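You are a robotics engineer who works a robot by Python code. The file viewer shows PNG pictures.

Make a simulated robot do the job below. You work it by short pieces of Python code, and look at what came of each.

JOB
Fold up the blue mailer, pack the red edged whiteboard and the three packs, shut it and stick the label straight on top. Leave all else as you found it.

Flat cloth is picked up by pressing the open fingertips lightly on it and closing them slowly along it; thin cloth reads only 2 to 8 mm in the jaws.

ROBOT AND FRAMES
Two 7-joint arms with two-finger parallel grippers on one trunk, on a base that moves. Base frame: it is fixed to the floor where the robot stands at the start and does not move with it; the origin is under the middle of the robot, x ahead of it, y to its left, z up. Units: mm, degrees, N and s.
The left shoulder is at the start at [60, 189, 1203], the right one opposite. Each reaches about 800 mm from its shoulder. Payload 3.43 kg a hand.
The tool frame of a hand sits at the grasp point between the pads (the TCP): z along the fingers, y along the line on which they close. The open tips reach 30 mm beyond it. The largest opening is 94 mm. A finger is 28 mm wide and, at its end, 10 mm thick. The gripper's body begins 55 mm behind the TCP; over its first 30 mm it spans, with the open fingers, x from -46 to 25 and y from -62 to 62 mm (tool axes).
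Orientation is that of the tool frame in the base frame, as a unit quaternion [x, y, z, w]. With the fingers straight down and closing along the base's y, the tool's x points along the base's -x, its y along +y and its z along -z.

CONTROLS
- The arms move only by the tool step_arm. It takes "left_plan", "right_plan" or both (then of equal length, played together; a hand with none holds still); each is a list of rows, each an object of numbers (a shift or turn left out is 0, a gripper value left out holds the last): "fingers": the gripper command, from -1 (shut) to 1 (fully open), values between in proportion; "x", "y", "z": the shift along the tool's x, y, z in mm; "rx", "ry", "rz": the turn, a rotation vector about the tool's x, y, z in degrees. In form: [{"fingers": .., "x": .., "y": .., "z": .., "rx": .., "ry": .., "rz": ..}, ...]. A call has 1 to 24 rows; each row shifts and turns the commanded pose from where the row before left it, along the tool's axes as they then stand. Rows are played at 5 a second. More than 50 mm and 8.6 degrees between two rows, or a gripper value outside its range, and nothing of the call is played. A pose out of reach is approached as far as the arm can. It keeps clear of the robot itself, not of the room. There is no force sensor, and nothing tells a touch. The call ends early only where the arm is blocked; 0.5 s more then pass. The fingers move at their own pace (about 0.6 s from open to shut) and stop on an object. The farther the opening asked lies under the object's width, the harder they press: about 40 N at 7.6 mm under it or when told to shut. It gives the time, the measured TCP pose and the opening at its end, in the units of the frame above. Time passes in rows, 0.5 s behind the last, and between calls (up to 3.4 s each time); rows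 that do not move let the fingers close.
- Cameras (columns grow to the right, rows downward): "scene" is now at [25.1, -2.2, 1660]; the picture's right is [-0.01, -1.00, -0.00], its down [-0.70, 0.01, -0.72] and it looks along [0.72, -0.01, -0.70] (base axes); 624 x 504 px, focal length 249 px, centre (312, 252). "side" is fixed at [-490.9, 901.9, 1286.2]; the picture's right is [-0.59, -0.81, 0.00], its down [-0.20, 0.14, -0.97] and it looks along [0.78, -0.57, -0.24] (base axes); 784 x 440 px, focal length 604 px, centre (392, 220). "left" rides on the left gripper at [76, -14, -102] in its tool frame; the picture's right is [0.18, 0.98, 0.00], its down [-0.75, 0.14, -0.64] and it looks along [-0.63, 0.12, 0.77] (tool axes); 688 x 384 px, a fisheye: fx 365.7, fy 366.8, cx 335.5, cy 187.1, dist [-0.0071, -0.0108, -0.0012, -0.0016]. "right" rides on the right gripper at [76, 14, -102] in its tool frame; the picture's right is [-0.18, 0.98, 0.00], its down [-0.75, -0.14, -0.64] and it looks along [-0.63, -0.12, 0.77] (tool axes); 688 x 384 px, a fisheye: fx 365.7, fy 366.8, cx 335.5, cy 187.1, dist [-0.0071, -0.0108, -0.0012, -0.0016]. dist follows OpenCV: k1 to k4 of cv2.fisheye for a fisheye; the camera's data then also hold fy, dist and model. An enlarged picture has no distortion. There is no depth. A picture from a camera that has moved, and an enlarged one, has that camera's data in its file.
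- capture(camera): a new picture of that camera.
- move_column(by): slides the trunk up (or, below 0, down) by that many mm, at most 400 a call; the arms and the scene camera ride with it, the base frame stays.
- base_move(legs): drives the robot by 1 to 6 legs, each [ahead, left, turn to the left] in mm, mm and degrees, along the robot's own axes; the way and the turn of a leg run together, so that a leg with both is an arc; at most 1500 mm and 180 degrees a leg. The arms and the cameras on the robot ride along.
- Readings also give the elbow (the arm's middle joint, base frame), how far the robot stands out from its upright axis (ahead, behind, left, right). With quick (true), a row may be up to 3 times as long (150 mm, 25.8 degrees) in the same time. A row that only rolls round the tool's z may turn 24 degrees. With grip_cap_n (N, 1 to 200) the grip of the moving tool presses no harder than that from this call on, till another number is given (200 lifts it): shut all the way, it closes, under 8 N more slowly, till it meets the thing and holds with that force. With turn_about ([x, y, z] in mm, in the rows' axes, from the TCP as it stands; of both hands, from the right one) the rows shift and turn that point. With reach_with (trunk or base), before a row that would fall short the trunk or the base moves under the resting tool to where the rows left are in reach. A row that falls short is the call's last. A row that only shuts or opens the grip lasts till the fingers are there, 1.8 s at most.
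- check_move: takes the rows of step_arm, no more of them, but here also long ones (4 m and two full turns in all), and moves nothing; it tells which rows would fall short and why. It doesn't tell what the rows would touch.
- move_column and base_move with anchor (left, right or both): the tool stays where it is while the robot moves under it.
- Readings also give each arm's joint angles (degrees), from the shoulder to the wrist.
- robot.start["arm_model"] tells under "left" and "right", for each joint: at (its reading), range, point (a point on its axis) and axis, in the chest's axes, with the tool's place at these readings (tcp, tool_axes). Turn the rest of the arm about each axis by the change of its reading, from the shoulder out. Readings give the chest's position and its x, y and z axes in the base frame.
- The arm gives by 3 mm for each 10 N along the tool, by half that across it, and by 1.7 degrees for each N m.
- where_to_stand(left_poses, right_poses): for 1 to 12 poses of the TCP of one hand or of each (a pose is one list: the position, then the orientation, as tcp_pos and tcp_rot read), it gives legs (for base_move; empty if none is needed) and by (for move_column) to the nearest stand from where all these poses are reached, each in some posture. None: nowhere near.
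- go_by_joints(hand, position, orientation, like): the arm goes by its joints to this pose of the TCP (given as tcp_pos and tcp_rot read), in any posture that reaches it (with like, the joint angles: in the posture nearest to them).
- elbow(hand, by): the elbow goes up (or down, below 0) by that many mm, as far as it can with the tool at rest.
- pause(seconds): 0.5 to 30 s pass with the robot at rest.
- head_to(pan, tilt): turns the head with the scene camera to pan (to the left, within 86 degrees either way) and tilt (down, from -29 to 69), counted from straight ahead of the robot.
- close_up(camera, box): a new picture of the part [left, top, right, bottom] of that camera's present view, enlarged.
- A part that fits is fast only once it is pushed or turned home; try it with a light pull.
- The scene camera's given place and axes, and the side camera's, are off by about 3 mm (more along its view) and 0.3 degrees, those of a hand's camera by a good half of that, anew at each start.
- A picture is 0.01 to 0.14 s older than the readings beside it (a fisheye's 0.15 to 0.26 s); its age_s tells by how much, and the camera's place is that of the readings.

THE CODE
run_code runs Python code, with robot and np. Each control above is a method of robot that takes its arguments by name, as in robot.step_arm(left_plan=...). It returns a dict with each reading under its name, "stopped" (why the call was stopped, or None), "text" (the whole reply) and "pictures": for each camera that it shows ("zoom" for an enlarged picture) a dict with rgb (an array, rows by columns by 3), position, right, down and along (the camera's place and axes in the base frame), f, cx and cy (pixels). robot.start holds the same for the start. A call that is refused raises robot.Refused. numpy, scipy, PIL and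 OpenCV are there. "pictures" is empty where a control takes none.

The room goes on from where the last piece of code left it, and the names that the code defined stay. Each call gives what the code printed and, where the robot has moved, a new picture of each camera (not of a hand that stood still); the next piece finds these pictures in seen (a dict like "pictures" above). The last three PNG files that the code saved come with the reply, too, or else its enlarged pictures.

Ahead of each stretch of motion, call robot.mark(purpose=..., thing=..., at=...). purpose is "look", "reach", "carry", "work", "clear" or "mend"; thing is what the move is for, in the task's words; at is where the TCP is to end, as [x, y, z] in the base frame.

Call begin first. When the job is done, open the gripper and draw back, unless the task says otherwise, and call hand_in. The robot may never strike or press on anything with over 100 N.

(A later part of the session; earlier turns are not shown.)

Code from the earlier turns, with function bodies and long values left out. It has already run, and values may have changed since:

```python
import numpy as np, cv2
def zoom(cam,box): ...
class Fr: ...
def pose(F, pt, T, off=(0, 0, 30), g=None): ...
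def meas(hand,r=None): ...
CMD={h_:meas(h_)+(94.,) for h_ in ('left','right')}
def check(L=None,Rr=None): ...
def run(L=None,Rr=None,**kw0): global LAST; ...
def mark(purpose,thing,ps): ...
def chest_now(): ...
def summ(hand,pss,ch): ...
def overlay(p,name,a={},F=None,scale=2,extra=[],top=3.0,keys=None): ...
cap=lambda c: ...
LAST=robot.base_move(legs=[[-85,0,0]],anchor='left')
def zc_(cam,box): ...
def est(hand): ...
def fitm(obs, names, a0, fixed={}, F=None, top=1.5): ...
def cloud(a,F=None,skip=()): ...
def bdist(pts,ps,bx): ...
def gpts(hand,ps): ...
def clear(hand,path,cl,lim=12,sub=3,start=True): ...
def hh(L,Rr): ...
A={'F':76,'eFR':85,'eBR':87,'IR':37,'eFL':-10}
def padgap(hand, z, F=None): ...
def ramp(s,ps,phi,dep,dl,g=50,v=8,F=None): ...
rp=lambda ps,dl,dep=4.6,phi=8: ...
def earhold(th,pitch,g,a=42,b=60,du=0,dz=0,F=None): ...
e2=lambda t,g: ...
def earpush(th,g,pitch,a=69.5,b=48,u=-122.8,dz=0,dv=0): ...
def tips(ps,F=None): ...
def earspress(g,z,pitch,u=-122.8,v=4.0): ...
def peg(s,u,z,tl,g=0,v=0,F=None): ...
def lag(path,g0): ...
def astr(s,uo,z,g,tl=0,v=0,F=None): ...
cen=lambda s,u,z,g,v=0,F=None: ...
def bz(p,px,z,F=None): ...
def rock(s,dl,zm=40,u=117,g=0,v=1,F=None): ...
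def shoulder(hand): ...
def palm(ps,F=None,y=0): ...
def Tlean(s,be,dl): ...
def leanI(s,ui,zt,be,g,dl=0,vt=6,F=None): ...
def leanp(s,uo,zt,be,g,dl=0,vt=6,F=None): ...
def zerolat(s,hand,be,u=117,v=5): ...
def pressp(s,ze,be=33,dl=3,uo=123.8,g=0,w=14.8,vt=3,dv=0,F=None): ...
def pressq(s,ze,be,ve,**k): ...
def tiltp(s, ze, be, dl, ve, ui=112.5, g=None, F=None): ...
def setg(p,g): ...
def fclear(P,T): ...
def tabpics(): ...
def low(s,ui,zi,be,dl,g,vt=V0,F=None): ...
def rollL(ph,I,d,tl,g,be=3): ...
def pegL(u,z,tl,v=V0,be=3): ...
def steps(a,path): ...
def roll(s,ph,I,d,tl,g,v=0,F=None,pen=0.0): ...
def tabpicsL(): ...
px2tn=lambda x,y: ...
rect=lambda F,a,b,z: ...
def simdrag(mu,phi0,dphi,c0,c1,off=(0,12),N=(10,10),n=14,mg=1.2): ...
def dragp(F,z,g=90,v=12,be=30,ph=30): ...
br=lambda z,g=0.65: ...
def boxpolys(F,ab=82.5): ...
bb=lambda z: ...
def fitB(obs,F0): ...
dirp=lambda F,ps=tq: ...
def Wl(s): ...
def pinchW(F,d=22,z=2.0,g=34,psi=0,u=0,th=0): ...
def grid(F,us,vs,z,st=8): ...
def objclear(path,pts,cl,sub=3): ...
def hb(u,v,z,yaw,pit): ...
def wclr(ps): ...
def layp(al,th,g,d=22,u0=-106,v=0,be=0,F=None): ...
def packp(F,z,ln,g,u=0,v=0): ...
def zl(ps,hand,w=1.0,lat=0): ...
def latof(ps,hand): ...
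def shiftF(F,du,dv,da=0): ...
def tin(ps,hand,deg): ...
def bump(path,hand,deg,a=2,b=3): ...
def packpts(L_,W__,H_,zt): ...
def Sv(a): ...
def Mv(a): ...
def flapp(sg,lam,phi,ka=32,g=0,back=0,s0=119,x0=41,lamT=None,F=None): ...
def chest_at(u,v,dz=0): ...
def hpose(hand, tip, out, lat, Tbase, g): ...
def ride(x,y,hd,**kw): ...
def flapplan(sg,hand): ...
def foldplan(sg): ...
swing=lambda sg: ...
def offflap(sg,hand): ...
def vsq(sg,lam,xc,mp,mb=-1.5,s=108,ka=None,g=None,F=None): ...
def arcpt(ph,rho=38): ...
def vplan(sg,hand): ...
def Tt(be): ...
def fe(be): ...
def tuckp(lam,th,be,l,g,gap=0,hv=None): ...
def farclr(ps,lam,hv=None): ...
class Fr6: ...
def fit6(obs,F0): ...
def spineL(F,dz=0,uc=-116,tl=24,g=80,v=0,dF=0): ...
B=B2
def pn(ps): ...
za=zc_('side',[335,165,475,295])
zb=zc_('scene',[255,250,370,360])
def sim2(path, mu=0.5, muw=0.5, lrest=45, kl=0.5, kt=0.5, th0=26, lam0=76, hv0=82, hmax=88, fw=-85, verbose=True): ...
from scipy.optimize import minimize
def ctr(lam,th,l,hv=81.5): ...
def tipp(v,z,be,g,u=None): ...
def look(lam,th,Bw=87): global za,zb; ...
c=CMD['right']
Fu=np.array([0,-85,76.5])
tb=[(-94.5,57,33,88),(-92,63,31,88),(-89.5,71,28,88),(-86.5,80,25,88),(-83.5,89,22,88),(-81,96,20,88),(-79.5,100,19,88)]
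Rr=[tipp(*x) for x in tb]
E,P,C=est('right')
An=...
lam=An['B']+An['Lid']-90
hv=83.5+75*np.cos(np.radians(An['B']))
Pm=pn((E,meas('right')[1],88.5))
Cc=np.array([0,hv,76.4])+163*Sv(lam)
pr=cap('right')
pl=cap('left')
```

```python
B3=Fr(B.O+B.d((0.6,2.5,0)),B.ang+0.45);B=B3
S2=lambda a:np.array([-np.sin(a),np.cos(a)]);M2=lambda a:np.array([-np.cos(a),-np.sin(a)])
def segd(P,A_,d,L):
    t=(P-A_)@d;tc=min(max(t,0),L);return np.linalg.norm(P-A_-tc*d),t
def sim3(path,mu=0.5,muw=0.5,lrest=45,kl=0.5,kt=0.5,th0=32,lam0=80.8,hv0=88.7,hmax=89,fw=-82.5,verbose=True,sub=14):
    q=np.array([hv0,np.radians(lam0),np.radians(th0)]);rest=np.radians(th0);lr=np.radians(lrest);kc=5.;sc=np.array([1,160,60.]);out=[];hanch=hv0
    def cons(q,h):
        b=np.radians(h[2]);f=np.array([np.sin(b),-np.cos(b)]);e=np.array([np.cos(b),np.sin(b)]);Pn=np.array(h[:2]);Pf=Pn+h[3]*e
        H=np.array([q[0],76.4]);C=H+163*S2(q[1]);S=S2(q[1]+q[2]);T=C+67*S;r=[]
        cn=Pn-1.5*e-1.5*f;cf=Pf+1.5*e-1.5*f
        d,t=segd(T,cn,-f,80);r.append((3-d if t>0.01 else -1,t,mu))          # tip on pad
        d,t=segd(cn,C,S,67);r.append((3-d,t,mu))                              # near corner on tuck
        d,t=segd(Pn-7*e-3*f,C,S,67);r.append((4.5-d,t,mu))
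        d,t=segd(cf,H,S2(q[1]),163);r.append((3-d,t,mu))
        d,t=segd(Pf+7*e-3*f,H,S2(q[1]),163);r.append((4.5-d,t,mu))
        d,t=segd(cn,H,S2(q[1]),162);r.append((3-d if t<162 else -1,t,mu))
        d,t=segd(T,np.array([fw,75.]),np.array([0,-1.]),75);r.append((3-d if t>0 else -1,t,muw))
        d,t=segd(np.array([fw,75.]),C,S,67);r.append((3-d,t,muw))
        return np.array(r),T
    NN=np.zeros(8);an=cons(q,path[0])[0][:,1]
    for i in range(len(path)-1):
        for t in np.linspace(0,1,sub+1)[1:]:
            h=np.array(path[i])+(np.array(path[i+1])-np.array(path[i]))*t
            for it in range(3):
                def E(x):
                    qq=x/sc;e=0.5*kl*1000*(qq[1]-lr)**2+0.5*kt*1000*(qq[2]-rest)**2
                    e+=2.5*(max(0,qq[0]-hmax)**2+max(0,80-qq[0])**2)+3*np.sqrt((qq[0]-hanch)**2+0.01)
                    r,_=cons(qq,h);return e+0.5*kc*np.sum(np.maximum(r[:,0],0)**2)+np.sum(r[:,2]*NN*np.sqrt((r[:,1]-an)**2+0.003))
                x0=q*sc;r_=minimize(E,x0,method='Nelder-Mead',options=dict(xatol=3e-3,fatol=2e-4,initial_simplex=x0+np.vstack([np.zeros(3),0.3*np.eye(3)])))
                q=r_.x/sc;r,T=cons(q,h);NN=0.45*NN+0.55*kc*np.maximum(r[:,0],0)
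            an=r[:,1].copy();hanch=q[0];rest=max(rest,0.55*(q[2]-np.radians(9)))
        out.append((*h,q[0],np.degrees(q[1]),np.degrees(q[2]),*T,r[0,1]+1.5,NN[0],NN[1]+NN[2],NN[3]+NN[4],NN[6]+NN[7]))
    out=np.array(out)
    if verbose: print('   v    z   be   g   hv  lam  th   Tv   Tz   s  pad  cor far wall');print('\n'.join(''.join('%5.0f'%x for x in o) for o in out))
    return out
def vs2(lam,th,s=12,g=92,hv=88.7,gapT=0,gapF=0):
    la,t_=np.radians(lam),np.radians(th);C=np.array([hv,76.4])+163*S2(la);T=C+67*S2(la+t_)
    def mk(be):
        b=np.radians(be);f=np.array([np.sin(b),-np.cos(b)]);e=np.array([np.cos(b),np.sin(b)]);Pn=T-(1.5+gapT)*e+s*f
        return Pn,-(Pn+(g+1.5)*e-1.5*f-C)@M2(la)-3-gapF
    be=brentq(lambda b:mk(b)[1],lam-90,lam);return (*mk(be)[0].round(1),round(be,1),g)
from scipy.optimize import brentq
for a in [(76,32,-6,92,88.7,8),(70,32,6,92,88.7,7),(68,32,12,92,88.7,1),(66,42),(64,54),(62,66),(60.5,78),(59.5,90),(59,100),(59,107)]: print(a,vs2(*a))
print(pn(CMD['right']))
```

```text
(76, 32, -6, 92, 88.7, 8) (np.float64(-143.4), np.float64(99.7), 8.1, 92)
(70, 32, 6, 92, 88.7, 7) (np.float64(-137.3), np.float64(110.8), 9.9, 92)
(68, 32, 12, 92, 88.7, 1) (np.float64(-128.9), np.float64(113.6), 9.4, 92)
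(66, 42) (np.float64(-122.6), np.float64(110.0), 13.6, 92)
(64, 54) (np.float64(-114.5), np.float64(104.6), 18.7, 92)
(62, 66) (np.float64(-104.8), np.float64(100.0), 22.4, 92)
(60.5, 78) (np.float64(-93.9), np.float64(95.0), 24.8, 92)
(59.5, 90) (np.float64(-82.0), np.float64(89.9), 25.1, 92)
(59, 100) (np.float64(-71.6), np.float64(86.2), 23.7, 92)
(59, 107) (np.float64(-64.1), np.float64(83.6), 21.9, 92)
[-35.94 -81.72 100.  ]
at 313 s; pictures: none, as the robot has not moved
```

```python
P1=[(-81.7,99,19,88),(-95,101,16,92),(-112,103,12,92),(-128,104.5,9,92),(-139,106,8.5,92),(-136,109,10,92),(-129,110,12,92)]
P2=[vs2(*a,s=13) for a in [(66,42),(64,54),(62,66),(60.3,78),(59,90),(58.5,98),(58.5,104)]]
P3=[(-66,87,18,92),(-66.5,87,13,92),(-69,87,8,92),(-75,88,3,92),(-84,88,0,92)]
for kw in (dict(mu=0.35,kt=0.5,lrest=50),dict(mu=0.7,kt=1.0,lrest=50),dict(mu=1.0,kt=0.5,lrest=42)):
    print(kw);o=sim3(P1+P2+P3,**kw)
```

```text
{'mu': 0.35, 'kt': 0.5, 'lrest': 50}
   v    z   be   g   hv  lam  th   Tv   Tz   s  pad  cor far wall
  -95  101   16   92   89   78   36 -132   83   -7    0    1    0    0
 -112  103   12   92   89   75   38 -130   94   -5    0    1    0    0
 -128  104    9   92   89   72   38 -129  103   -1    0    1    0    0
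 -139  106    8   92   89   73   32 -132  108    1    0    0    1    0
 -136  109   10   92   88   70   32 -130  117    7    0    0    1    0
 -129  110   12   92   88   68   32 -129  127   16    0    0    1    0
 -122  109   14   92   88   66   32 -127  134   25    0    0    1    0
 -114  104   19   92   88   64   32 -125  141   39    0    0    1    0
 -104   99   23   92   88   62   32 -122  149   53    0    0    1    0
  -93   95   25   92   88   60   32 -120  155   66    0    0    1    0
  -81   90   25   92   89   59   26 -117  166   84    1    0    2    0
  -73   88   24   92   89   59   32 -117  161   85    0    0    1    0
  -67   85   23   92   89   58   32 -117  161   90    0    0    1    0
  -66   87   18   92   89   60   32 -120  154   81    0    0    1    0
  -66   87   13   92   89   65   32 -126  138   63    0    0    2    0
  -69   87    8   92   89   71   32 -131  115   36    0    0    3    0
  -75   88    3   92   88   77   32 -135   90    5    0    0    3    0
  -84   88    0   92   85   81   28 -139   78  -10    0    2    9    0
{'mu': 0.7, 'kt': 1.0, 'lrest': 50}
   v    z   be   g   hv  lam  th   Tv   Tz   s  pad  cor far wall
  -95  101   16   92   89   78   34 -133   84   -6    0    1    0    0
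 -112  103   12   92   88   75   34 -132   94   -4    0    1    0    0
 -128  104    9   92   88   73   35 -131  102   -2    0    1    0    0
 -139  106    8   92   88   73   32 -133  108    1    0    0    1    0
 -136  109   10   92   88   70   32 -131  117    7    0    0    1    0
 -129  110   12   92   88   68   32 -129  127   16    0    0    1    0
 -122  109   14   92   88   66   32 -127  134   25    0    0    1    0
 -114  104   19   92   88   64   32 -125  141   39    0    0    1    0
 -104   99   23   92   88   62   32 -122  149   53    0    0    1    0
  -93   95   25   92   88   60   32 -120  155   66    0    0    1    0
  -81   90   25   92   89   59   33 -118  157   76    0    0    0    0
  -73   88   24   92   89   59   32 -117  161   85    0    0    1    0
  -67   85   23   92   89   59   32 -117  161   89    0    0    1    0
  -66   87   18   92   89   60   32 -120  154   80    0    0    1    0
  -66   87   13   92   89   65   32 -125  137   62    0    0    2    0
  -69   87    8   92   89   71   32 -130  114   35    0    0    3    0
  -75   88    3   92   87   77   32 -135   90    5    0    0    3    0
  -84   88    0   92   82   81   32 -141   75  -13    0    0    5    0
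{'mu': 1.0, 'kt': 0.5, 'lrest': 42}
   v    z   be   g   hv  lam  th   Tv   Tz   s  pad  cor far wall
  -95  101   16   92   88   78   36 -132   83   -7    0    1    0    0
 -112  103   12   92   88   75   38 -131   94   -5    0    1    0    0
 -128  104    9   92   88   72   39 -130  103   -1    0    1    0    0
 -139  106    8   92   87   72   32 -134  109    2    0    0    2    0
 -136  109   10   92   87   70   32 -132  118    8    0    0    2    0
 -129  110   12   92   87   68   32 -129  127   17    0    0    2    0
 -122  109   14   92   88   66   33 -127  134   25    1    0    2    0
 -114  104   19   92   89   64   43 -122  128   26    2    0    1    0
 -104   99   23   92   90   62   54 -114  124   27    5    0    3    0
  -93   95   25   92   91   60   65 -105  119   27    9    0    7    0
  -81   90   25   92   89   59   34 -118  157   76    0    0    1    0
  -73   88   24   92   89   58   32 -117  161   85    0    0    2    0
  -67   85   23   92   89   58   32 -117  161   89    0    0    2    0
  -66   87   18   92   89   60   32 -119  154   80    0    0    2    0
  -66   87   13   92   89   65   32 -125  137   62    0    0    3    0
  -69   87    8   92   89   71   32 -130  114   35    0    0    4    0
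  -75   88    3   92   87   77   32 -135   91    6    0    0    4    0
  -84   88    0   92   80   81   32 -143   75  -13    0    0    5    0
at 313 s; pictures: none, as the robot has not moved
```

```python
def sim4(path,mu=0.5,muw=0.5,lrest=45,kl=0.5,kt=0.5,th0=32,lam0=80.8,hv0=88.7,hmax=89.5,fw=-82.5,verbose=True,sub=14,step=True,d=(0,0)):
    # path rows: (v,z of the far finger's pad corner, beta, g)
    q=np.array([hv0,np.radians(lam0),np.radians(th0)]);rest=np.radians(th0);lr=np.radians(lrest);kc=5.;sc=np.array([1,160,60.]);out=[];hanch=hv0
    def cons(q,h):
        b=np.radians(h[2]);f=np.array([np.sin(b),-np.cos(b)]);e=np.array([np.cos(b),np.sin(b)]);Pf=np.array(h[:2])+d;Pn=Pf-h[3]*e
        H=np.array([q[0],76.4]);Sl=S2(q[1]);C=H+163*Sl;S=S2(q[1]+q[2]);T=C+67*S;r=[]
        cn=Pn-1.5*e-1.5*f;cf=Pf+1.5*e-1.5*f;co=Pf+6*e-4.5*f;cs=Pf+11*e-29*f
        D,t=segd(T,co,-f,80);r.append((5.5-D if t>0.01 else -1,t,mu))
        D,t=segd(T,cs,-f,55);r.append((5.5-D if t>0.01 and step else -1,t,mu))
        D,t=segd(cs,C,S,67);r.append((5.5-D if step else -1,t,mu))
        for c_,rr in ((cn,3),(cf,3),(co,5.5),(Pn-6*e-4.5*f,5.5)):
            D,t=segd(c_,C,S,67);D2,t2=segd(c_,H,Sl,163)
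            r.append((rr-D,t,mu) if D<D2 else (rr-D2,t2-163,mu))
        D,t=segd(C,cs,-f,55);r.append((5.5-D,t,mu))
        D,t=segd(T,np.array([fw,75.]),np.array([0,-1.]),75);r.append((3-D if t>0 else -1,t,muw))
        D,t=segd(np.array([fw,75.]),C,S,67);r.append((3-D,t,muw))
        return np.array(r),T
    NN=np.zeros(10);an=cons(q,path[0])[0][:,1]
    for i in range(len(path)-1):
        for t in np.linspace(0,1,sub+1)[1:]:
            h=np.array(path[i])+(np.array(path[i+1])-np.array(path[i]))*t
            for it in range(3):
                def E(x):
                    qq=x/sc;e=0.5*kl*1000*(qq[1]-lr)**2+0.5*kt*1000*(qq[2]-rest)**2
                    e+=2.5*(max(0,qq[0]-hmax)**2+max(0,80-qq[0])**2)+3*np.sqrt((qq[0]-hanch)**2+0.01)
                    r,_=cons(qq,h);return e+0.5*kc*np.sum(np.maximum(r[:,0],0)**2)+np.sum(r[:,2]*NN*np.sqrt((r[:,1]-an)**2+0.0005))
                x0=q*sc;r_=minimize(E,x0,method='Nelder-Mead',options=dict(xatol=3e-3,fatol=2e-4,initial_simplex=x0+np.vstack([np.zeros(3),0.3*np.eye(3)])))
                q=r_.x/sc;r,T=cons(q,h);NN=0.45*NN+0.55*kc*np.maximum(r[:,0],0)
            an=r[:,1].copy();hanch=q[0];rest=max(rest,0.55*(q[2]-np.radians(9)))
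        out.append((*h,q[0],np.degrees(q[1]),np.degrees(q[2]),*T,r[0,1]+4.5,NN[0],NN[1]+NN[2],NN[3:8].sum(),NN[8]+NN[9]))
    out=np.array(out)
    if verbose: print('    v    z   be    g   hv  lam   th   Tv   Tz    s face step  oth wall');print('\n'.join(''.join('%5.0f'%x for x in o) for o in out))
    return out
def fp(lam,th,be,s=16,g=88,hv=88.7,gap=0):
    la,t_=np.radians(lam),np.radians(th);T=np.array([hv,76.4])+163*S2(la)+67*S2(la+t_);b=np.radians(be);f=np.array([np.sin(b),-np.cos(b)]);e=np.array([np.cos(b),np.sin(b)])
    return (*(T-(11.5+gap)*e+s*f).round(1),be,g)
Q2=[fp(*a) for a in [(58,42,-28),(58,54,-24),(58.5,66,-19),(59,78,-14),(59,90,-8),(58.5,100,-2),(58.5,108,3),(62,110,7),(66,110,10),(70,109,12)]]
Q1=[fp(50,32,-32,gap=6),fp(53,33,-31)]
for kw in (dict(mu=0.35,kt=0.5,lrest=50,step=False),dict(mu=0.35,kt=1.2,lrest=50),dict(mu=0.5,kt=0.5,lrest=50),dict(mu=1.0,kt=0.5,lrest=50)):
    print(kw);o=sim4(Q1+Q2,lam0=50,**kw)
```

```text
{'mu': 0.35, 'kt': 0.5, 'lrest': 50, 'step': False}
    v    z   be    g   hv  lam   th   Tv   Tz    s face step  oth wall
 -126  171  -31   88   89   50   34 -103  189   27    0    0    0    0
 -133  142  -28   88   90   55   42 -111  161   27    2    0    0    0
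 -129  128  -24   88   90   56   52 -108  148   27    4    0    0    0
 -122  112  -19   88   90   56   64 -103  134   27    5    0    0    0
 -112   99  -14   88   91   56   75  -95  122   27    6    0    0    0
  -99   89   -8   88   91   56   87  -85  114   27    6    0    0    0
  -87   84   -2   88   91   55   96  -76  110   27    6    0    0    0
  -77   80    3   88   91   55  103  -68  108   27    7    0    0    0
  -74   69    7   88   91   58  105  -67   99   28    6    0    0    0
  -73   58   10   88   90   50   53 -101  166  111    0    0    0    0
  -74   47   12   88   90   50   53 -101  166  122    0    0    0    0
{'mu': 0.35, 'kt': 1.2, 'lrest': 50}
    v    z   be    g   hv  lam   th   Tv   Tz    s face step  oth wall
 -126  171  -31   88   89   51   33 -105  185   23    1    0    0    0
 -133  142  -28   88   90   57   40 -113  157   23    4    1    0    0
 -129  128  -24   88   91   58   50 -111  143   22    7    3    0    0
 -122  112  -19   88   92   58   61 -105  129   21    8    5    0    0
 -112   99  -14   88   92   59   73  -97  116   20    8    8    0    0
  -99   89   -8   88   93   59   85  -86  107   20    6   10    0    0
  -87   84   -2   88   93   58   95  -76  103   20    6   12    0    0
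  -77   80    3   88   93   58  103  -67  100   20    5   13    0    0
  -74   69    7   88   93   61  105  -66   91   20    5   14    0    0
  -73   58   10   88   93   65  105  -66   80   20    4   14    0    0
  -74   47   12   88   93   69  104  -67   69   20    4   14    0    0
{'mu': 0.5, 'kt': 0.5, 'lrest': 50}
    v    z   be    g   hv  lam   th   Tv   Tz    s face step  oth wall
 -126  171  -31   88   89   51   34 -105  185   23    0    0    0    0
 -133  142  -28   88   90   56   42 -113  157   23    1    1    0    0
 -129  128  -24   88   90   57   52 -110  143   22    2    2    0    0
 -122  112  -19   88   90   57   64 -104  129   22    2    4    0    0
 -112   99  -14   88   91   58   76  -96  116   21    1    5    0    0
  -99   89   -8   88   91   58   88  -85  108   21    0    7    0    0
  -87   84   -2   88   91   57   98  -74  104   21    0    7    0    0
  -77   80    3   88   91   57  106  -65  101   21    0    8    0    0
  -74   69    7   88   91   60  108  -64   92   21    0    8    0    0
  -73   58   10   88   91   64  108  -65   81   21    0    8    0    0
  -74   47   12   88   91   68  107  -65   70   21    0    8    0    0
{'mu': 1.0, 'kt': 0.5, 'lrest': 50}
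    v    z   be    g   hv  lam   th   Tv   Tz    s face step  oth wall
 -126  171  -31   88   89   51   34 -105  185   23    0    0    0    0
 -133  142  -28   88   90   56   42 -112  157   23    0    1    0    0
 -129  128  -24   88   90   57   53 -109  144   23    1    3    0    0
 -122  112  -19   88   91   57   65 -103  130   22    0    5    0    0
 -112   99  -14   88   91   57   77  -95  118   22    0    6    0    0
  -99   89   -8   88   91   57   89  -84  109   23    0    7    0    0
  -87   84   -2   88   91   56   98  -73  106   23    0    7    0    0
  -77   80    3   88   91   56  106  -65  103   23    0    8    0    0
  -74   69    7   88   91   60  108  -64   93   23    0    8    0    0
  -73   58   10   88   91   64  108  -64   83   23    0    8    0    0
  -74   47   12   88   91   67  108  -65   72   23    0    7    0    0
at 313 s; pictures: none, as the robot has not moved
```

```python
c0=CMD['right']
def pf(ps): return B.inv(ps[0]+ps[1]@np.array([13,-ps[2]/2,30]))
print(pf(c0))
Q=[(1.5,127.6,19,88),(-12,124,13,88),(-34,121,6,88),(-62,129,-2,88),(-92,133,-10,88),(-118,129,-18,88),(-135,124,-23,88),(-143,120,-25,88),
 (-135,114,-23,88),(-124,105,-19,88),(-112,96,-14,88),(-99,89,-8,88),(-87,86,-3,88),(-78,83,1,88),(-75,75,3,88),(-75,65,4,88)]
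for kw in (dict(mu=0.5,kt=0.5,lrest=50),dict(mu=0.35,kt=1.2,lrest=55,d=(3,0)),dict(mu=1.0,kt=0.5,lrest=42,d=(-3,0)),dict(mu=0.5,kt=0.8,lrest=50,step=False)):
    print(kw);o=sim4(Q,**kw)
```

```text
[-35.29   1.48 128.65]
{'mu': 0.5, 'kt': 0.5, 'lrest': 50}
    v    z   be    g   hv  lam   th   Tv   Tz    s face step  oth wall
  -12  124   13   88   89   76   36 -132   89   -7    0    0    1    0
  -34  121    6   88   89   71   37 -129  108   -3    0    0    1    0
  -62  129   -2   88   88   71   32 -131  114  -17    0    0    1    0
  -92  133  -10   88   88   69   34 -129  121  -18    0    0    1    0
 -118  129  -18   88   88   68   36 -128  122  -10    0    0    1    0
 -135  124  -23   88   88   68   37 -128  120   -1    0    0    1    0
 -143  120  -25   88   88   64   38 -124  135   22    1    0    0    0
 -135  114  -23   88   90   62   49 -116  130   22    2    1    0    0
 -124  105  -19   88   90   60   63 -107  122   21    2    4    0    0
 -112   96  -14   88   91   59   76  -96  114   21    1    5    0    0
  -99   89   -8   88   91   58   88  -85  108   21    0    7    0    0
  -87   86   -3   88   91   57   98  -74  106   21    0    7    0    0
  -78   83    1   88   91   56  105  -66  104   21    0    8    0    0
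  -75   75    3   88   91   59  108  -63   96   21    0    8    0    0
  -75   65    4   88   91   62  109  -63   87   21    0    8    0    0
{'mu': 0.35, 'kt': 1.2, 'lrest': 55, 'd': (3, 0)}
    v    z   be    g   hv  lam   th   Tv   Tz    s face step  oth wall
  -12  124   13   88   89   77   33 -133   89   -7    0    0    1    0
  -34  121    6   88   89   72   34 -131  107   -3    0    0    1    0
  -62  129   -2   88   89   71   32 -131  115  -16    0    0    1    0
  -92  133  -10   88   88   69   33 -129  121  -19    0    0    1    0
 -118  129  -18   88   88   69   33 -129  121  -12    0    0    1    0
 -135  124  -23   88   88   69   34 -129  119   -3    0    0    1    0
 -143  120  -25   88   88   70   34 -130  117    2    0    0    1    0
 -135  114  -23   88   89   72   35 -131  109   -4    0    0    1    0
 -124  105  -19   88   89   75   35 -132   95  -13    0    0    1    0
 -112   96  -14   88   89   79   34 -132   80  -21    0    0    2    0
  -99   89   -8   88   90   83   33 -132   66  -28    0    0    2    0
  -87   86   -3   88   90   86   32 -132   55  -33    0    0    2    0
  -78   83    1   88   90   88   30 -132   51  -31    0    0    6    4
  -75   75    3   88   90   91   32 -129   38  -34    0    0    2    0
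  -75   65    4   88   90   94   32 -127   24  -37    0    0    2    0
{'mu': 1.0, 'kt': 0.5, 'lrest': 42, 'd': (-3, 0)}
    v    z   be    g   hv  lam   th   Tv   Tz    s face step  oth wall
  -12  124   13   88   88   76   37 -132   90   -7    0    0    1    0
  -34  121    6   88   88   71   37 -129  109   -2    0    0    1    0
  -62  129   -2   88   87   71   32 -133  114  -18    0    0    2    0
  -92  133  -10   88   86   68   35 -130  121  -18    0    0    1    0
 -118  129  -18   88   86   68   37 -129  122   -9    0    0    1    0
 -135  124  -23   88   86   68   38 -129  121    0    0    0    1    0
 -143  120  -25   88   86   64   37 -126  136   23    0    1    0    0
 -135  114  -23   88   88   61   50 -118  130   23    0    3    0    0
 -124  105  -19   88   90   60   61 -108  123   23    0    4    0    0
 -112   96  -14   88   91   59   75  -97  115   23    0    6    0    0
  -99   89   -8   88   91   57   86  -86  110   23    0    6    0    0
  -87   86   -3   88   91   56   96  -76  109   23    0    7    0    0
  -78   83    1   88   91   55  103  -68  107   23    0    7    0    0
  -75   75    3   88   91   58  106  -66   99   23    0    7    0    0
  -75   65    4   88   91   61  107  -66   89   24    0    7    0    0
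{'mu': 0.5, 'kt': 0.8, 'lrest': 50, 'step': False}
    v    z   be    g   hv  lam   th   Tv   Tz    s face step  oth wall
  -12  124   13   88   89   77   35 -132   90   -6    0    0    1    0
  -34  121    6   88   89   72   35 -130  108   -3    0    0    1    0
  -62  129   -2   88   88   71   32 -131  114  -17    0    0    1    0
  -92  133  -10   88   88   69   33 -129  121  -18    0    0    1    0
 -118  129  -18   88   88   68   34 -129  122  -10    0    0    1    0
 -135  124  -23   88   88   69   35 -129  120   -1    0    0    1    0
 -143  120  -25   88   88   66   36 -126  129   16    1    0    0    0
 -135  114  -23   88   90   64   47 -119  124   16    5    0    0    0
 -124  105  -19   88   91   62   61 -110  117   16    8    0    0    0
 -112   96  -14   88   91   61   74  -99  109   16   10    0    0    0
  -99   89   -8   88   91   60   86  -87  103   16   10    0    0    0
  -87   86   -3   88   92   59   96  -77  101   16   10    0    0    0
  -78   83    1   88   92   58  103  -69   99   16   11    0    0    0
  -75   75    3   88   92   61  105  -66   91   16   11    0    0    0
  -75   65    4   88   92   64  106  -67   82   16   11    0    0    0
at 313 s; pictures: none, as the robot has not moved
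```

```python
UT=-35.3
def farp(v,z,be,g=88,u=None): return pose(B,(UT if u is None else u,v,z),Tt(be),off=(13,-g/2,30),g=g)
Q[7]=(-145,120,-25,88);Q[6]=(-136,124,-23,88)
Rr=[farp(*x) for x in Q[1:]]
print(steps(c0,Rr))
check(None,Rr);hh(None,Rr)
summ('right',[Rr[2],Rr[4],Rr[6],Rr[9],Rr[-1]],chest_now())
print(B.inv(np.array(LAST['left_elbow'])) if 'left_elbow' in LAST else [k for k in LAST])
```

```text
[(11, 6.0), (19, 7.0), (28, 8.0), (27, 8.0), (20, 8.0), (14, 5.0), (8, 2.0), (11, 2.0), (14, 4.0), (14, 5.0), (14, 6.0), (11, 5.0), (9, 4.0), (10, 2.0), (11, 1.0)]
CHECK: every row is in reach
hand-hand min 59 at 14
  right (14, array([-16.,  13.,  92.,  24.,  35.,  53., -99.]), array([ -16.,   46.,   10.,   98.,   55.,   34., -126.]))
  right (6, array([ -16.,   29.,   45.,   72.,   40.,   53., -103.]), array([ -16.,   62.,  -22.,  114.,   45.,   47., -110.]))
  right (1, array([ -16.,   46.,   15.,   94.,   42.,   53., -106.]), array([ -16.,   46.,   15.,   94.,   42.,   53., -106.]))
  right (10, array([ -16.,   21.,   75.,   44.,   39.,   54., -101.]), array([ -16.,   50.,   10.,   98.,   50.,   41., -118.]))
  right (19, array([ -17.,   18.,   92.,   33.,   47.,   37., -116.]), array([-17.,  58.,   3., 107., -92., -26.,  18.]))
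[-221.93 -173.58  499.1 ]
at 313 s; pictures: scene, side
```

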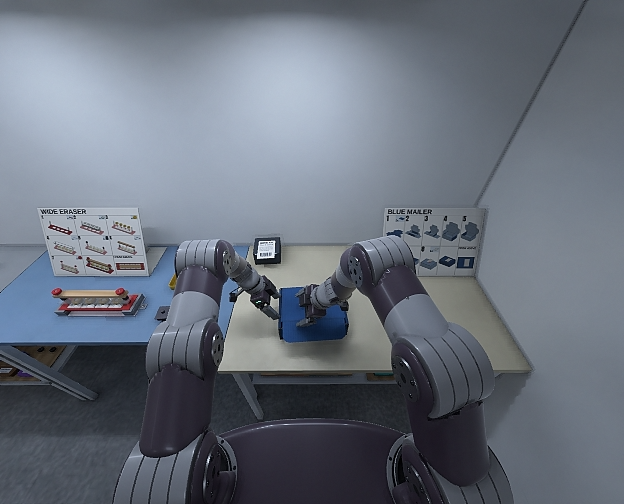

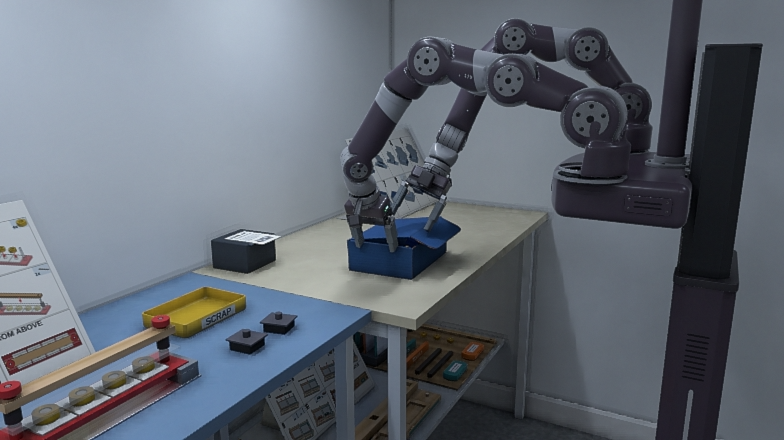

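```python
RrAll=Rr
mark('mend','blue mailer: get behind the free edge of the lid\'s tuck',Rr[6])
run(None,Rr[:7])
def look(lam,th,Bw=86,bs=[335,165,485,295]):
    global za,zb
    za=zc_('side',bs);zb=zc_('scene',[255,250,370,360])
    Aq=dict(A,B=Bw,Lid=lam+90-Bw,T=th,fL=93,fR=92,F=91)
    overlay(bb(za),'o1.png',Aq,F=B,top=1.5,keys=['B','Lid','T','F','SL','fL']);overlay(bb(zb),'o2.png',Aq,F=B,top=1.5,keys=['B','Lid','T','F','SL','SR'])
look(64,36)
```

```text
left tip(box) [-126.03    1.45   73.86] err [-0.13  0.76  7.69] rot err [ 0.3  -0.77  0.23] grip 78.6 q [3.8, 66.7, -1.4, 82.1, -139.6, -40.0, 56.2]
right tip(box) [ -46.69 -182.31  143.34] err [ 0.08  0.09 -0.83] rot err [-0.25 -0.   -0.01] grip 88.0 q [-16.2, 48.5, 8.6, 97.9, -136.9, -52.2, 73.8]
t 315.5 chest [203.2, -228.6, 1199.6]
at 316 s; pictures: scene, right, side, o1.png, o2.png
```

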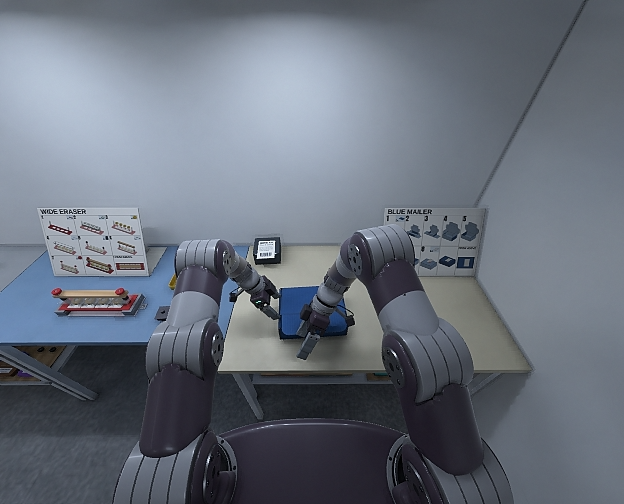

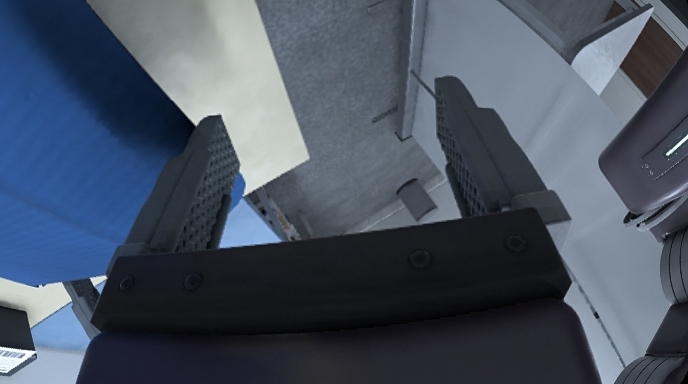

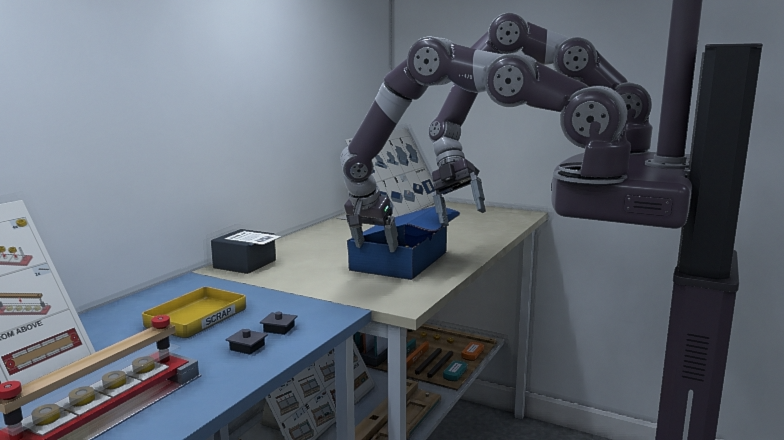

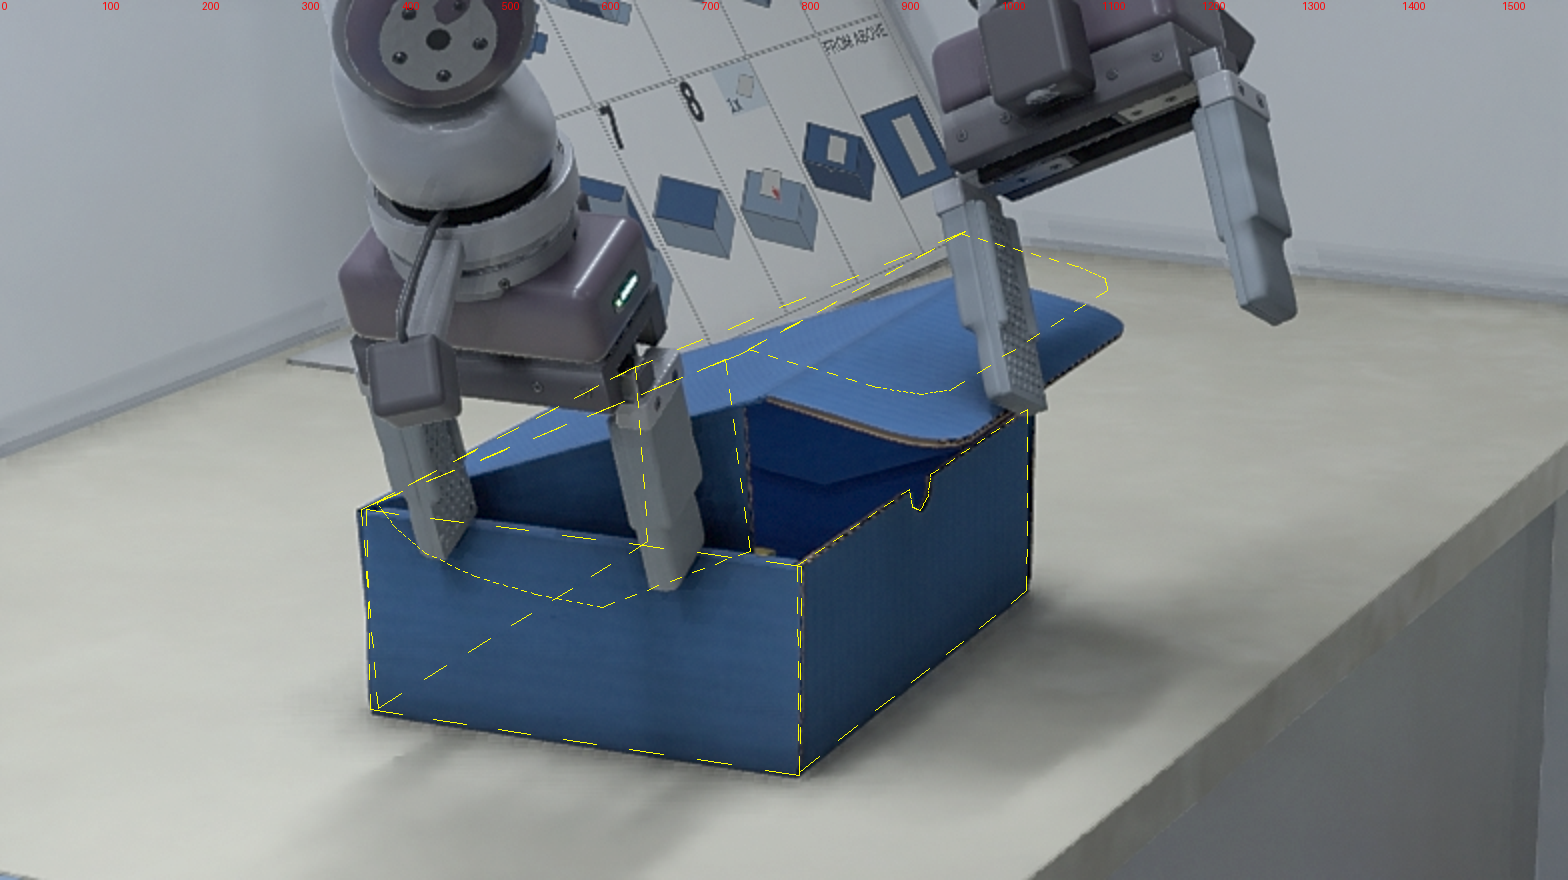

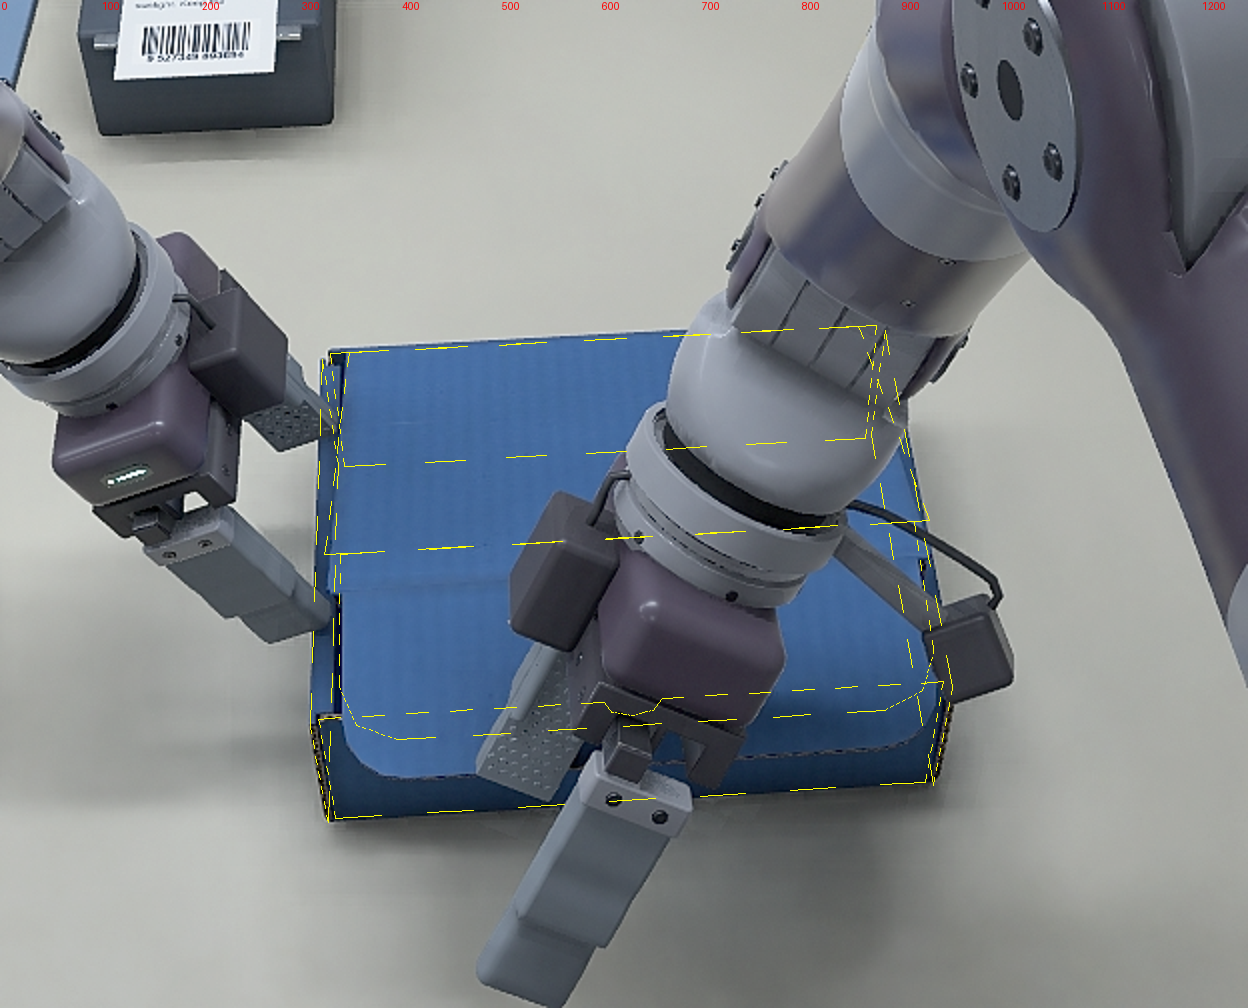

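```python
pr=cap('right')
An=fitm([(za,(765,399),'T',0),(za,(1080,362),'T',(4,5)),(za,(830,414),'T',(0,7)),(zb,(440,775),'T',(4,5)),(zb,(800,754),'T',(4,5)),(zb,(400,586),'T',(0,1)),(zb,(450,346),'B',(2,3)),(za,(560,447),'Lid',(0,3))],['B','Lid','T'],[86,73,34])
lam=An['B']+An['Lid']-90;hv=83.5+75*np.cos(np.radians(An['B']));print(lam,hv)
E,P,C=est('right');Pm=pf((E,meas('right')[1],88));print(Pm)
T=np.array([0,hv,76.4])+163*Sv(lam)+67*Sv(lam+An['T']);f,e=fe(-25);print(T,'s',(Pm-T)@f,'n',(T-Pm)@e)
z=zoom('right',[130,60,290,200]);overlay(bb(z),'o3.png',dict(A,**An),F=B,top=3,keys=['T'])
z=zc_('side',[428,205,460,232]);overlay(bb(z),'o4.png',dict(A,**An),F=B,top=3,keys=['T'])
```

```text
{'B': np.float64(85.2), 'Lid': np.float64(74.7), 'T': np.float64(30.9)} [-1.  -2.1 -0.6 -0.9  0.3 -0.2 -0.9 -0.1 -2.5]
69.91119045709809 89.81427754431395
[ -34.49 -144.67  119.8 ]
[   0.   -129.08  119.8 ] s 6.5941177198170875 n 14.12639438109565
at 316 s; pictures: o3.png, o4.png
```

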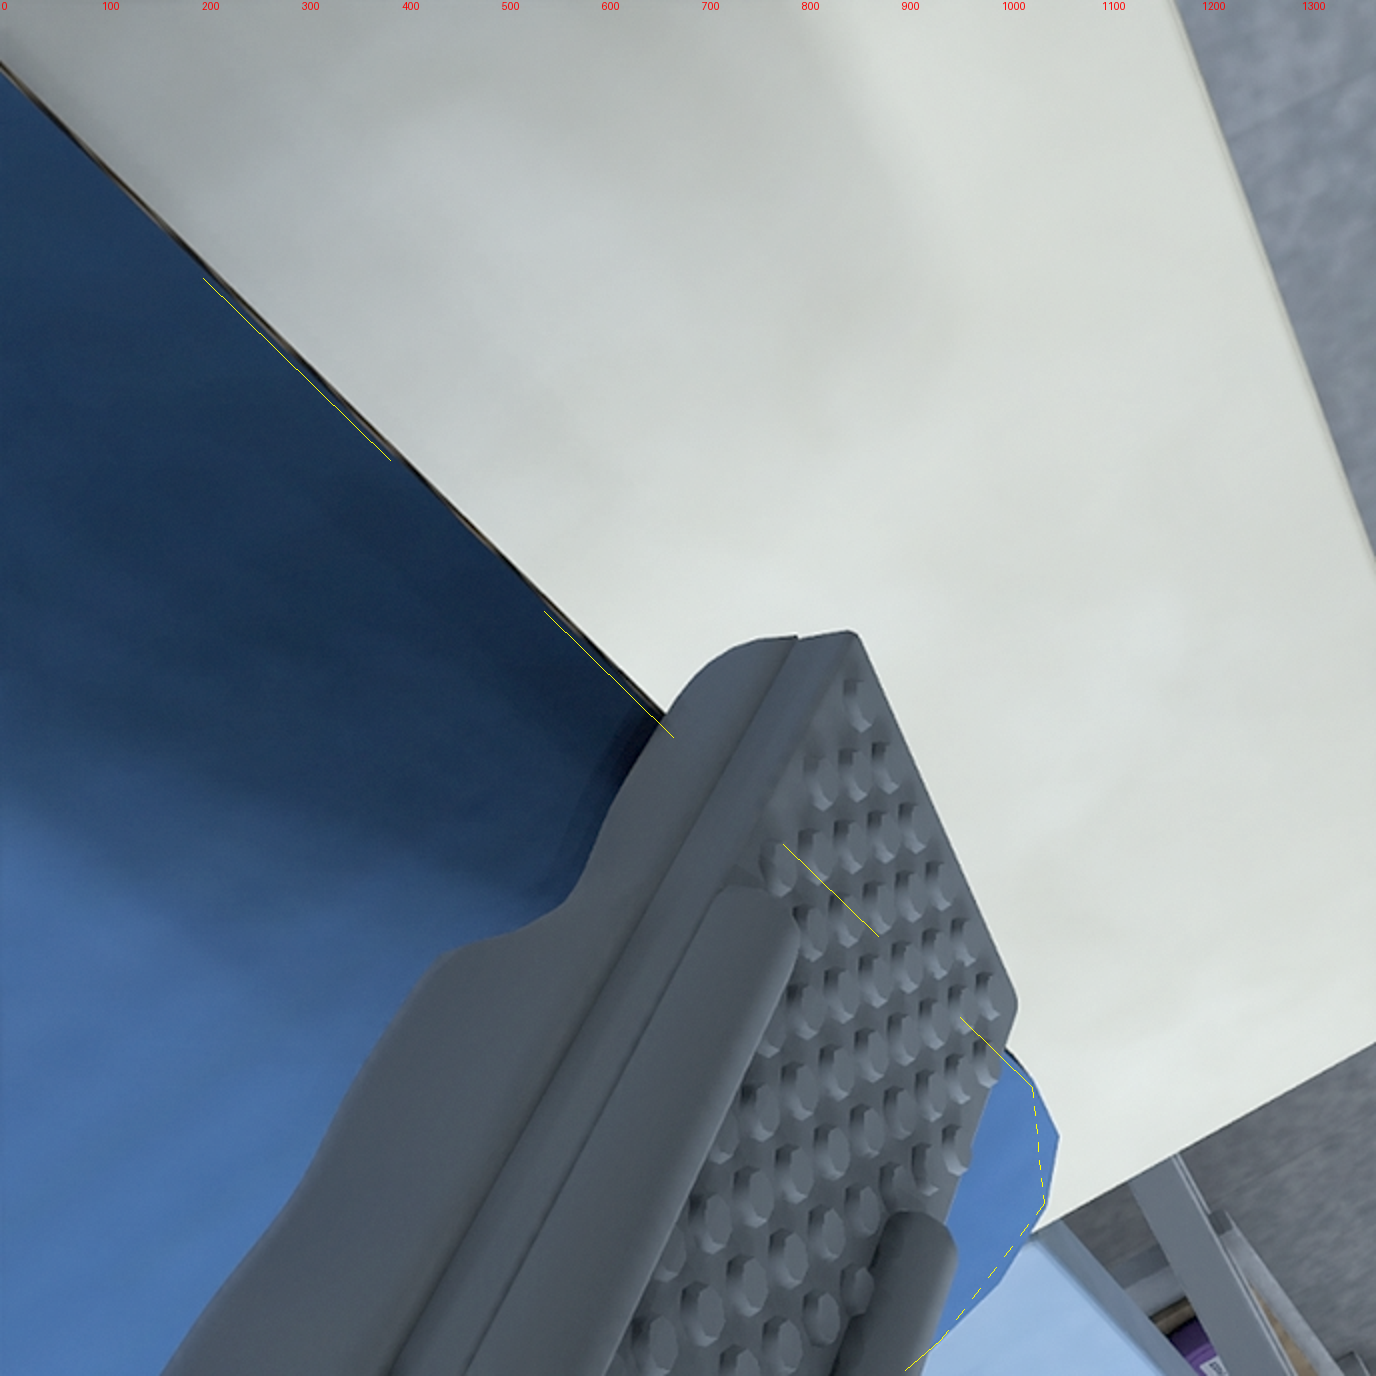

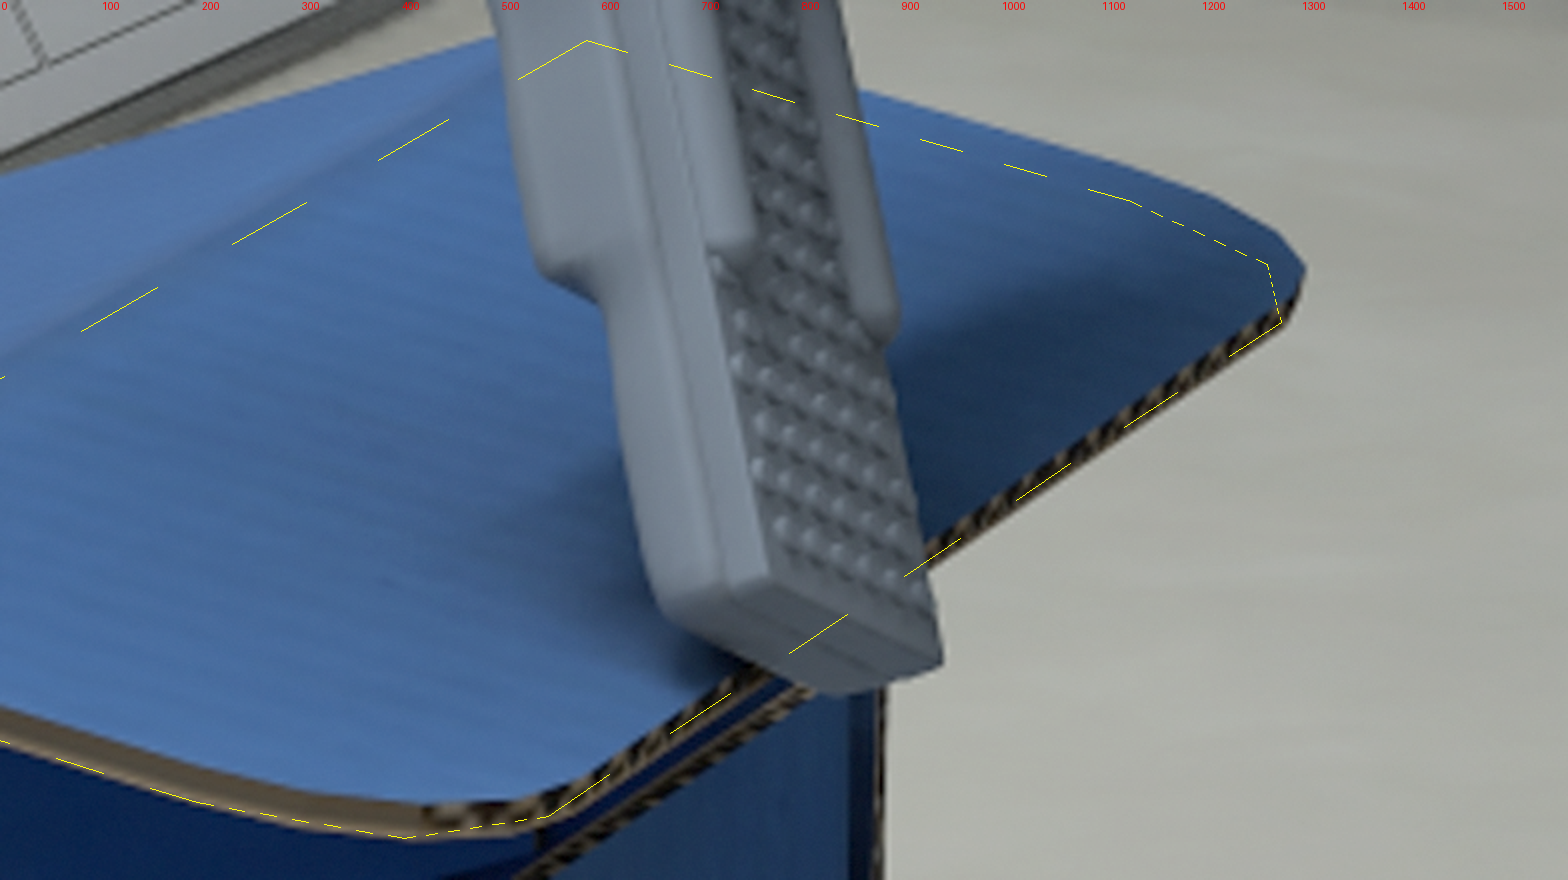

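```python
Q=[(-145,120,-25,88),(-149.5,112,-24,88),(-150,106,-21,88),(-143,104,-18,88),(-134,102,-15,88),(-123,99,-11,88),(-111,95,-7,88),(-98,90,-3,88),(-86,87,0,88),(-78,84,2,88),(-75,76,3,88),(-75,65,4,88)]
for kw in (dict(mu=0.5,kt=0.5,lrest=69),dict(mu=0.35,kt=1.2,lrest=66),dict(mu=0.5,kt=0.5,lrest=55),dict(mu=0.5,kt=0.8,lrest=66,step=False)):
    print(kw);o=sim4(Q,lam0=69.9,th0=31,hv0=89.8,hmax=90,d=(2,0),**kw)
```

```text
{'mu': 0.5, 'kt': 0.5, 'lrest': 69}
    v    z   be    g   hv  lam   th   Tv   Tz    s face step  oth wall
 -150  112  -24   88   90   69   31 -128  123   18    0    0    0    0
 -150  106  -21   88   90   69   31 -128  123   23    0    0    0    0
 -143  104  -18   88   90   67   40 -123  122   23    2    1    0    0
 -134  102  -15   88   91   64   52 -116  121   22    3    2    0    0
 -123   99  -11   88   91   61   64 -106  118   22    4    3    0    0
 -111   95   -7   88   91   58   76  -95  115   21    3    4    0    0
  -98   90   -3   88   91   57   88  -84  111   21    1    6    0    0
  -86   87    0   88   91   56   98  -72  108   21    0    7    0    0
  -78   84    2   88   92   55  106  -65  105   21    0    8    0    0
  -75   76    3   88   92   58  109  -61   98   21    0    8    0    0
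  -75   65    4   88   92   62  110  -61   87   21    0    8    0    0
{'mu': 0.35, 'kt': 1.2, 'lrest': 66}
    v    z   be    g   hv  lam   th   Tv   Tz    s face step  oth wall
 -150  112  -24   88   90   68   31 -127  128   23    0    0    0    0
 -150  106  -21   88   90   69   31 -128  123   23    0    0    0    0
 -143  104  -18   88   91   67   39 -124  122   22    4    1    0    0
 -134  102  -15   88   92   64   49 -117  121   22    8    3    0    0
 -123   99  -11   88   93   62   61 -107  118   22    9    5    0    0
 -111   95   -7   88   93   59   73  -97  115   21    9    7    0    0
  -98   90   -3   88   93   58   85  -85  111   21    7    9    0    0
  -86   87    0   88   93   56   96  -74  108   21    6   12    0    0
  -78   84    2   88   93   56  103  -66  105   21    5   13    0    0
  -75   76    3   88   94   58  106  -63   98   21    3   15    0    0
  -75   65    4   88   94   62  107  -63   87   21    2   17    0    0
{'mu': 0.5, 'kt': 0.5, 'lrest': 55}
    v    z   be    g   hv  lam   th   Tv   Tz    s face step  oth wall
 -150  112  -24   88   90   67   34 -126  129   24    0    0    0    0
 -150  106  -21   88   90   68   35 -127  124   24    0    0    0    0
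 -143  104  -18   88   90   66   41 -123  122   23    1    1    0    0
 -134  102  -15   88   91   63   52 -116  121   22    2    2    0    0
 -123   99  -11   88   91   61   64 -106  119   22    3    3    0    0
 -111   95   -7   88   91   58   76  -95  115   22    2    5    0    0
  -98   90   -3   88   91   57   88  -83  111   22    0    6    0    0
  -86   87    0   88   91   55   99  -72  109   22    0    7    0    0
  -78   84    2   88   91   55  106  -64  106   22    0    8    0    0
  -75   76    3   88   92   58  109  -61   99   22    0    8    0    0
  -75   65    4   88   92   61  110  -61   88   22    0    8    0    0
{'mu': 0.5, 'kt': 0.8, 'lrest': 66, 'step': False}
    v    z   be    g   hv  lam   th   Tv   Tz    s face step  oth wall
 -150  112  -24   88   90   67   31 -126  131   26    0    0    0    0
 -150  106  -21   88   90   67   31 -127  129   29    0    0    0    0
 -143  104  -18   88   91   65   40 -122  129   29    4    0    0    0
 -134  102  -15   88   91   62   50 -115  128   29    7    0    0    0
 -123   99  -11   88   92   59   61 -106  126   29    9    0    0    0
 -111   95   -7   88   92   57   73  -96  123   29   10    0    0    0
  -98   90   -3   88   92   55   84  -85  119   29   10    0    0    0
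  -86   87    0   88   92   54   94  -75  117   30   11    0    0    0
  -78   84    2   88   92   53  101  -68  114   30   11    0    0    0
  -75   76    3   88   92   55  104  -65  106   30   11    0    0    0
  -75   65    4   88   92   59  105  -66   96   30   11    0    0    0
at 316 s; pictures: none, as the robot has not moved
```

```python
Rr=[farp(*x) for x in Q[1:]]
RrAll=Rr
mark('work','blue mailer: fold the lid\'s tuck under',Rr[8])
run(None,Rr[:9])
look(56,105,84)
```

```text
left tip(box) [-126.03    1.45   73.86] err [-0.13  0.76  7.69] rot err [ 0.3  -0.77  0.23] grip 78.6 q [3.8, 66.8, -1.4, 82.0, -139.6, -40.1, 56.3]
right tip(box) [ -47.76 -122.4    88.29] err [-1.04 -0.05 -0.24] rot err [-0.14 -0.13  0.41] grip 87.9 q [-17.3, 44.8, 21.6, 96.8, -105.3, -27.7, 32.3]
t 317.7 chest [202.9, -228.6, 1199.6]
at 318 s; pictures: scene, right, side, o1.png, o2.png
```

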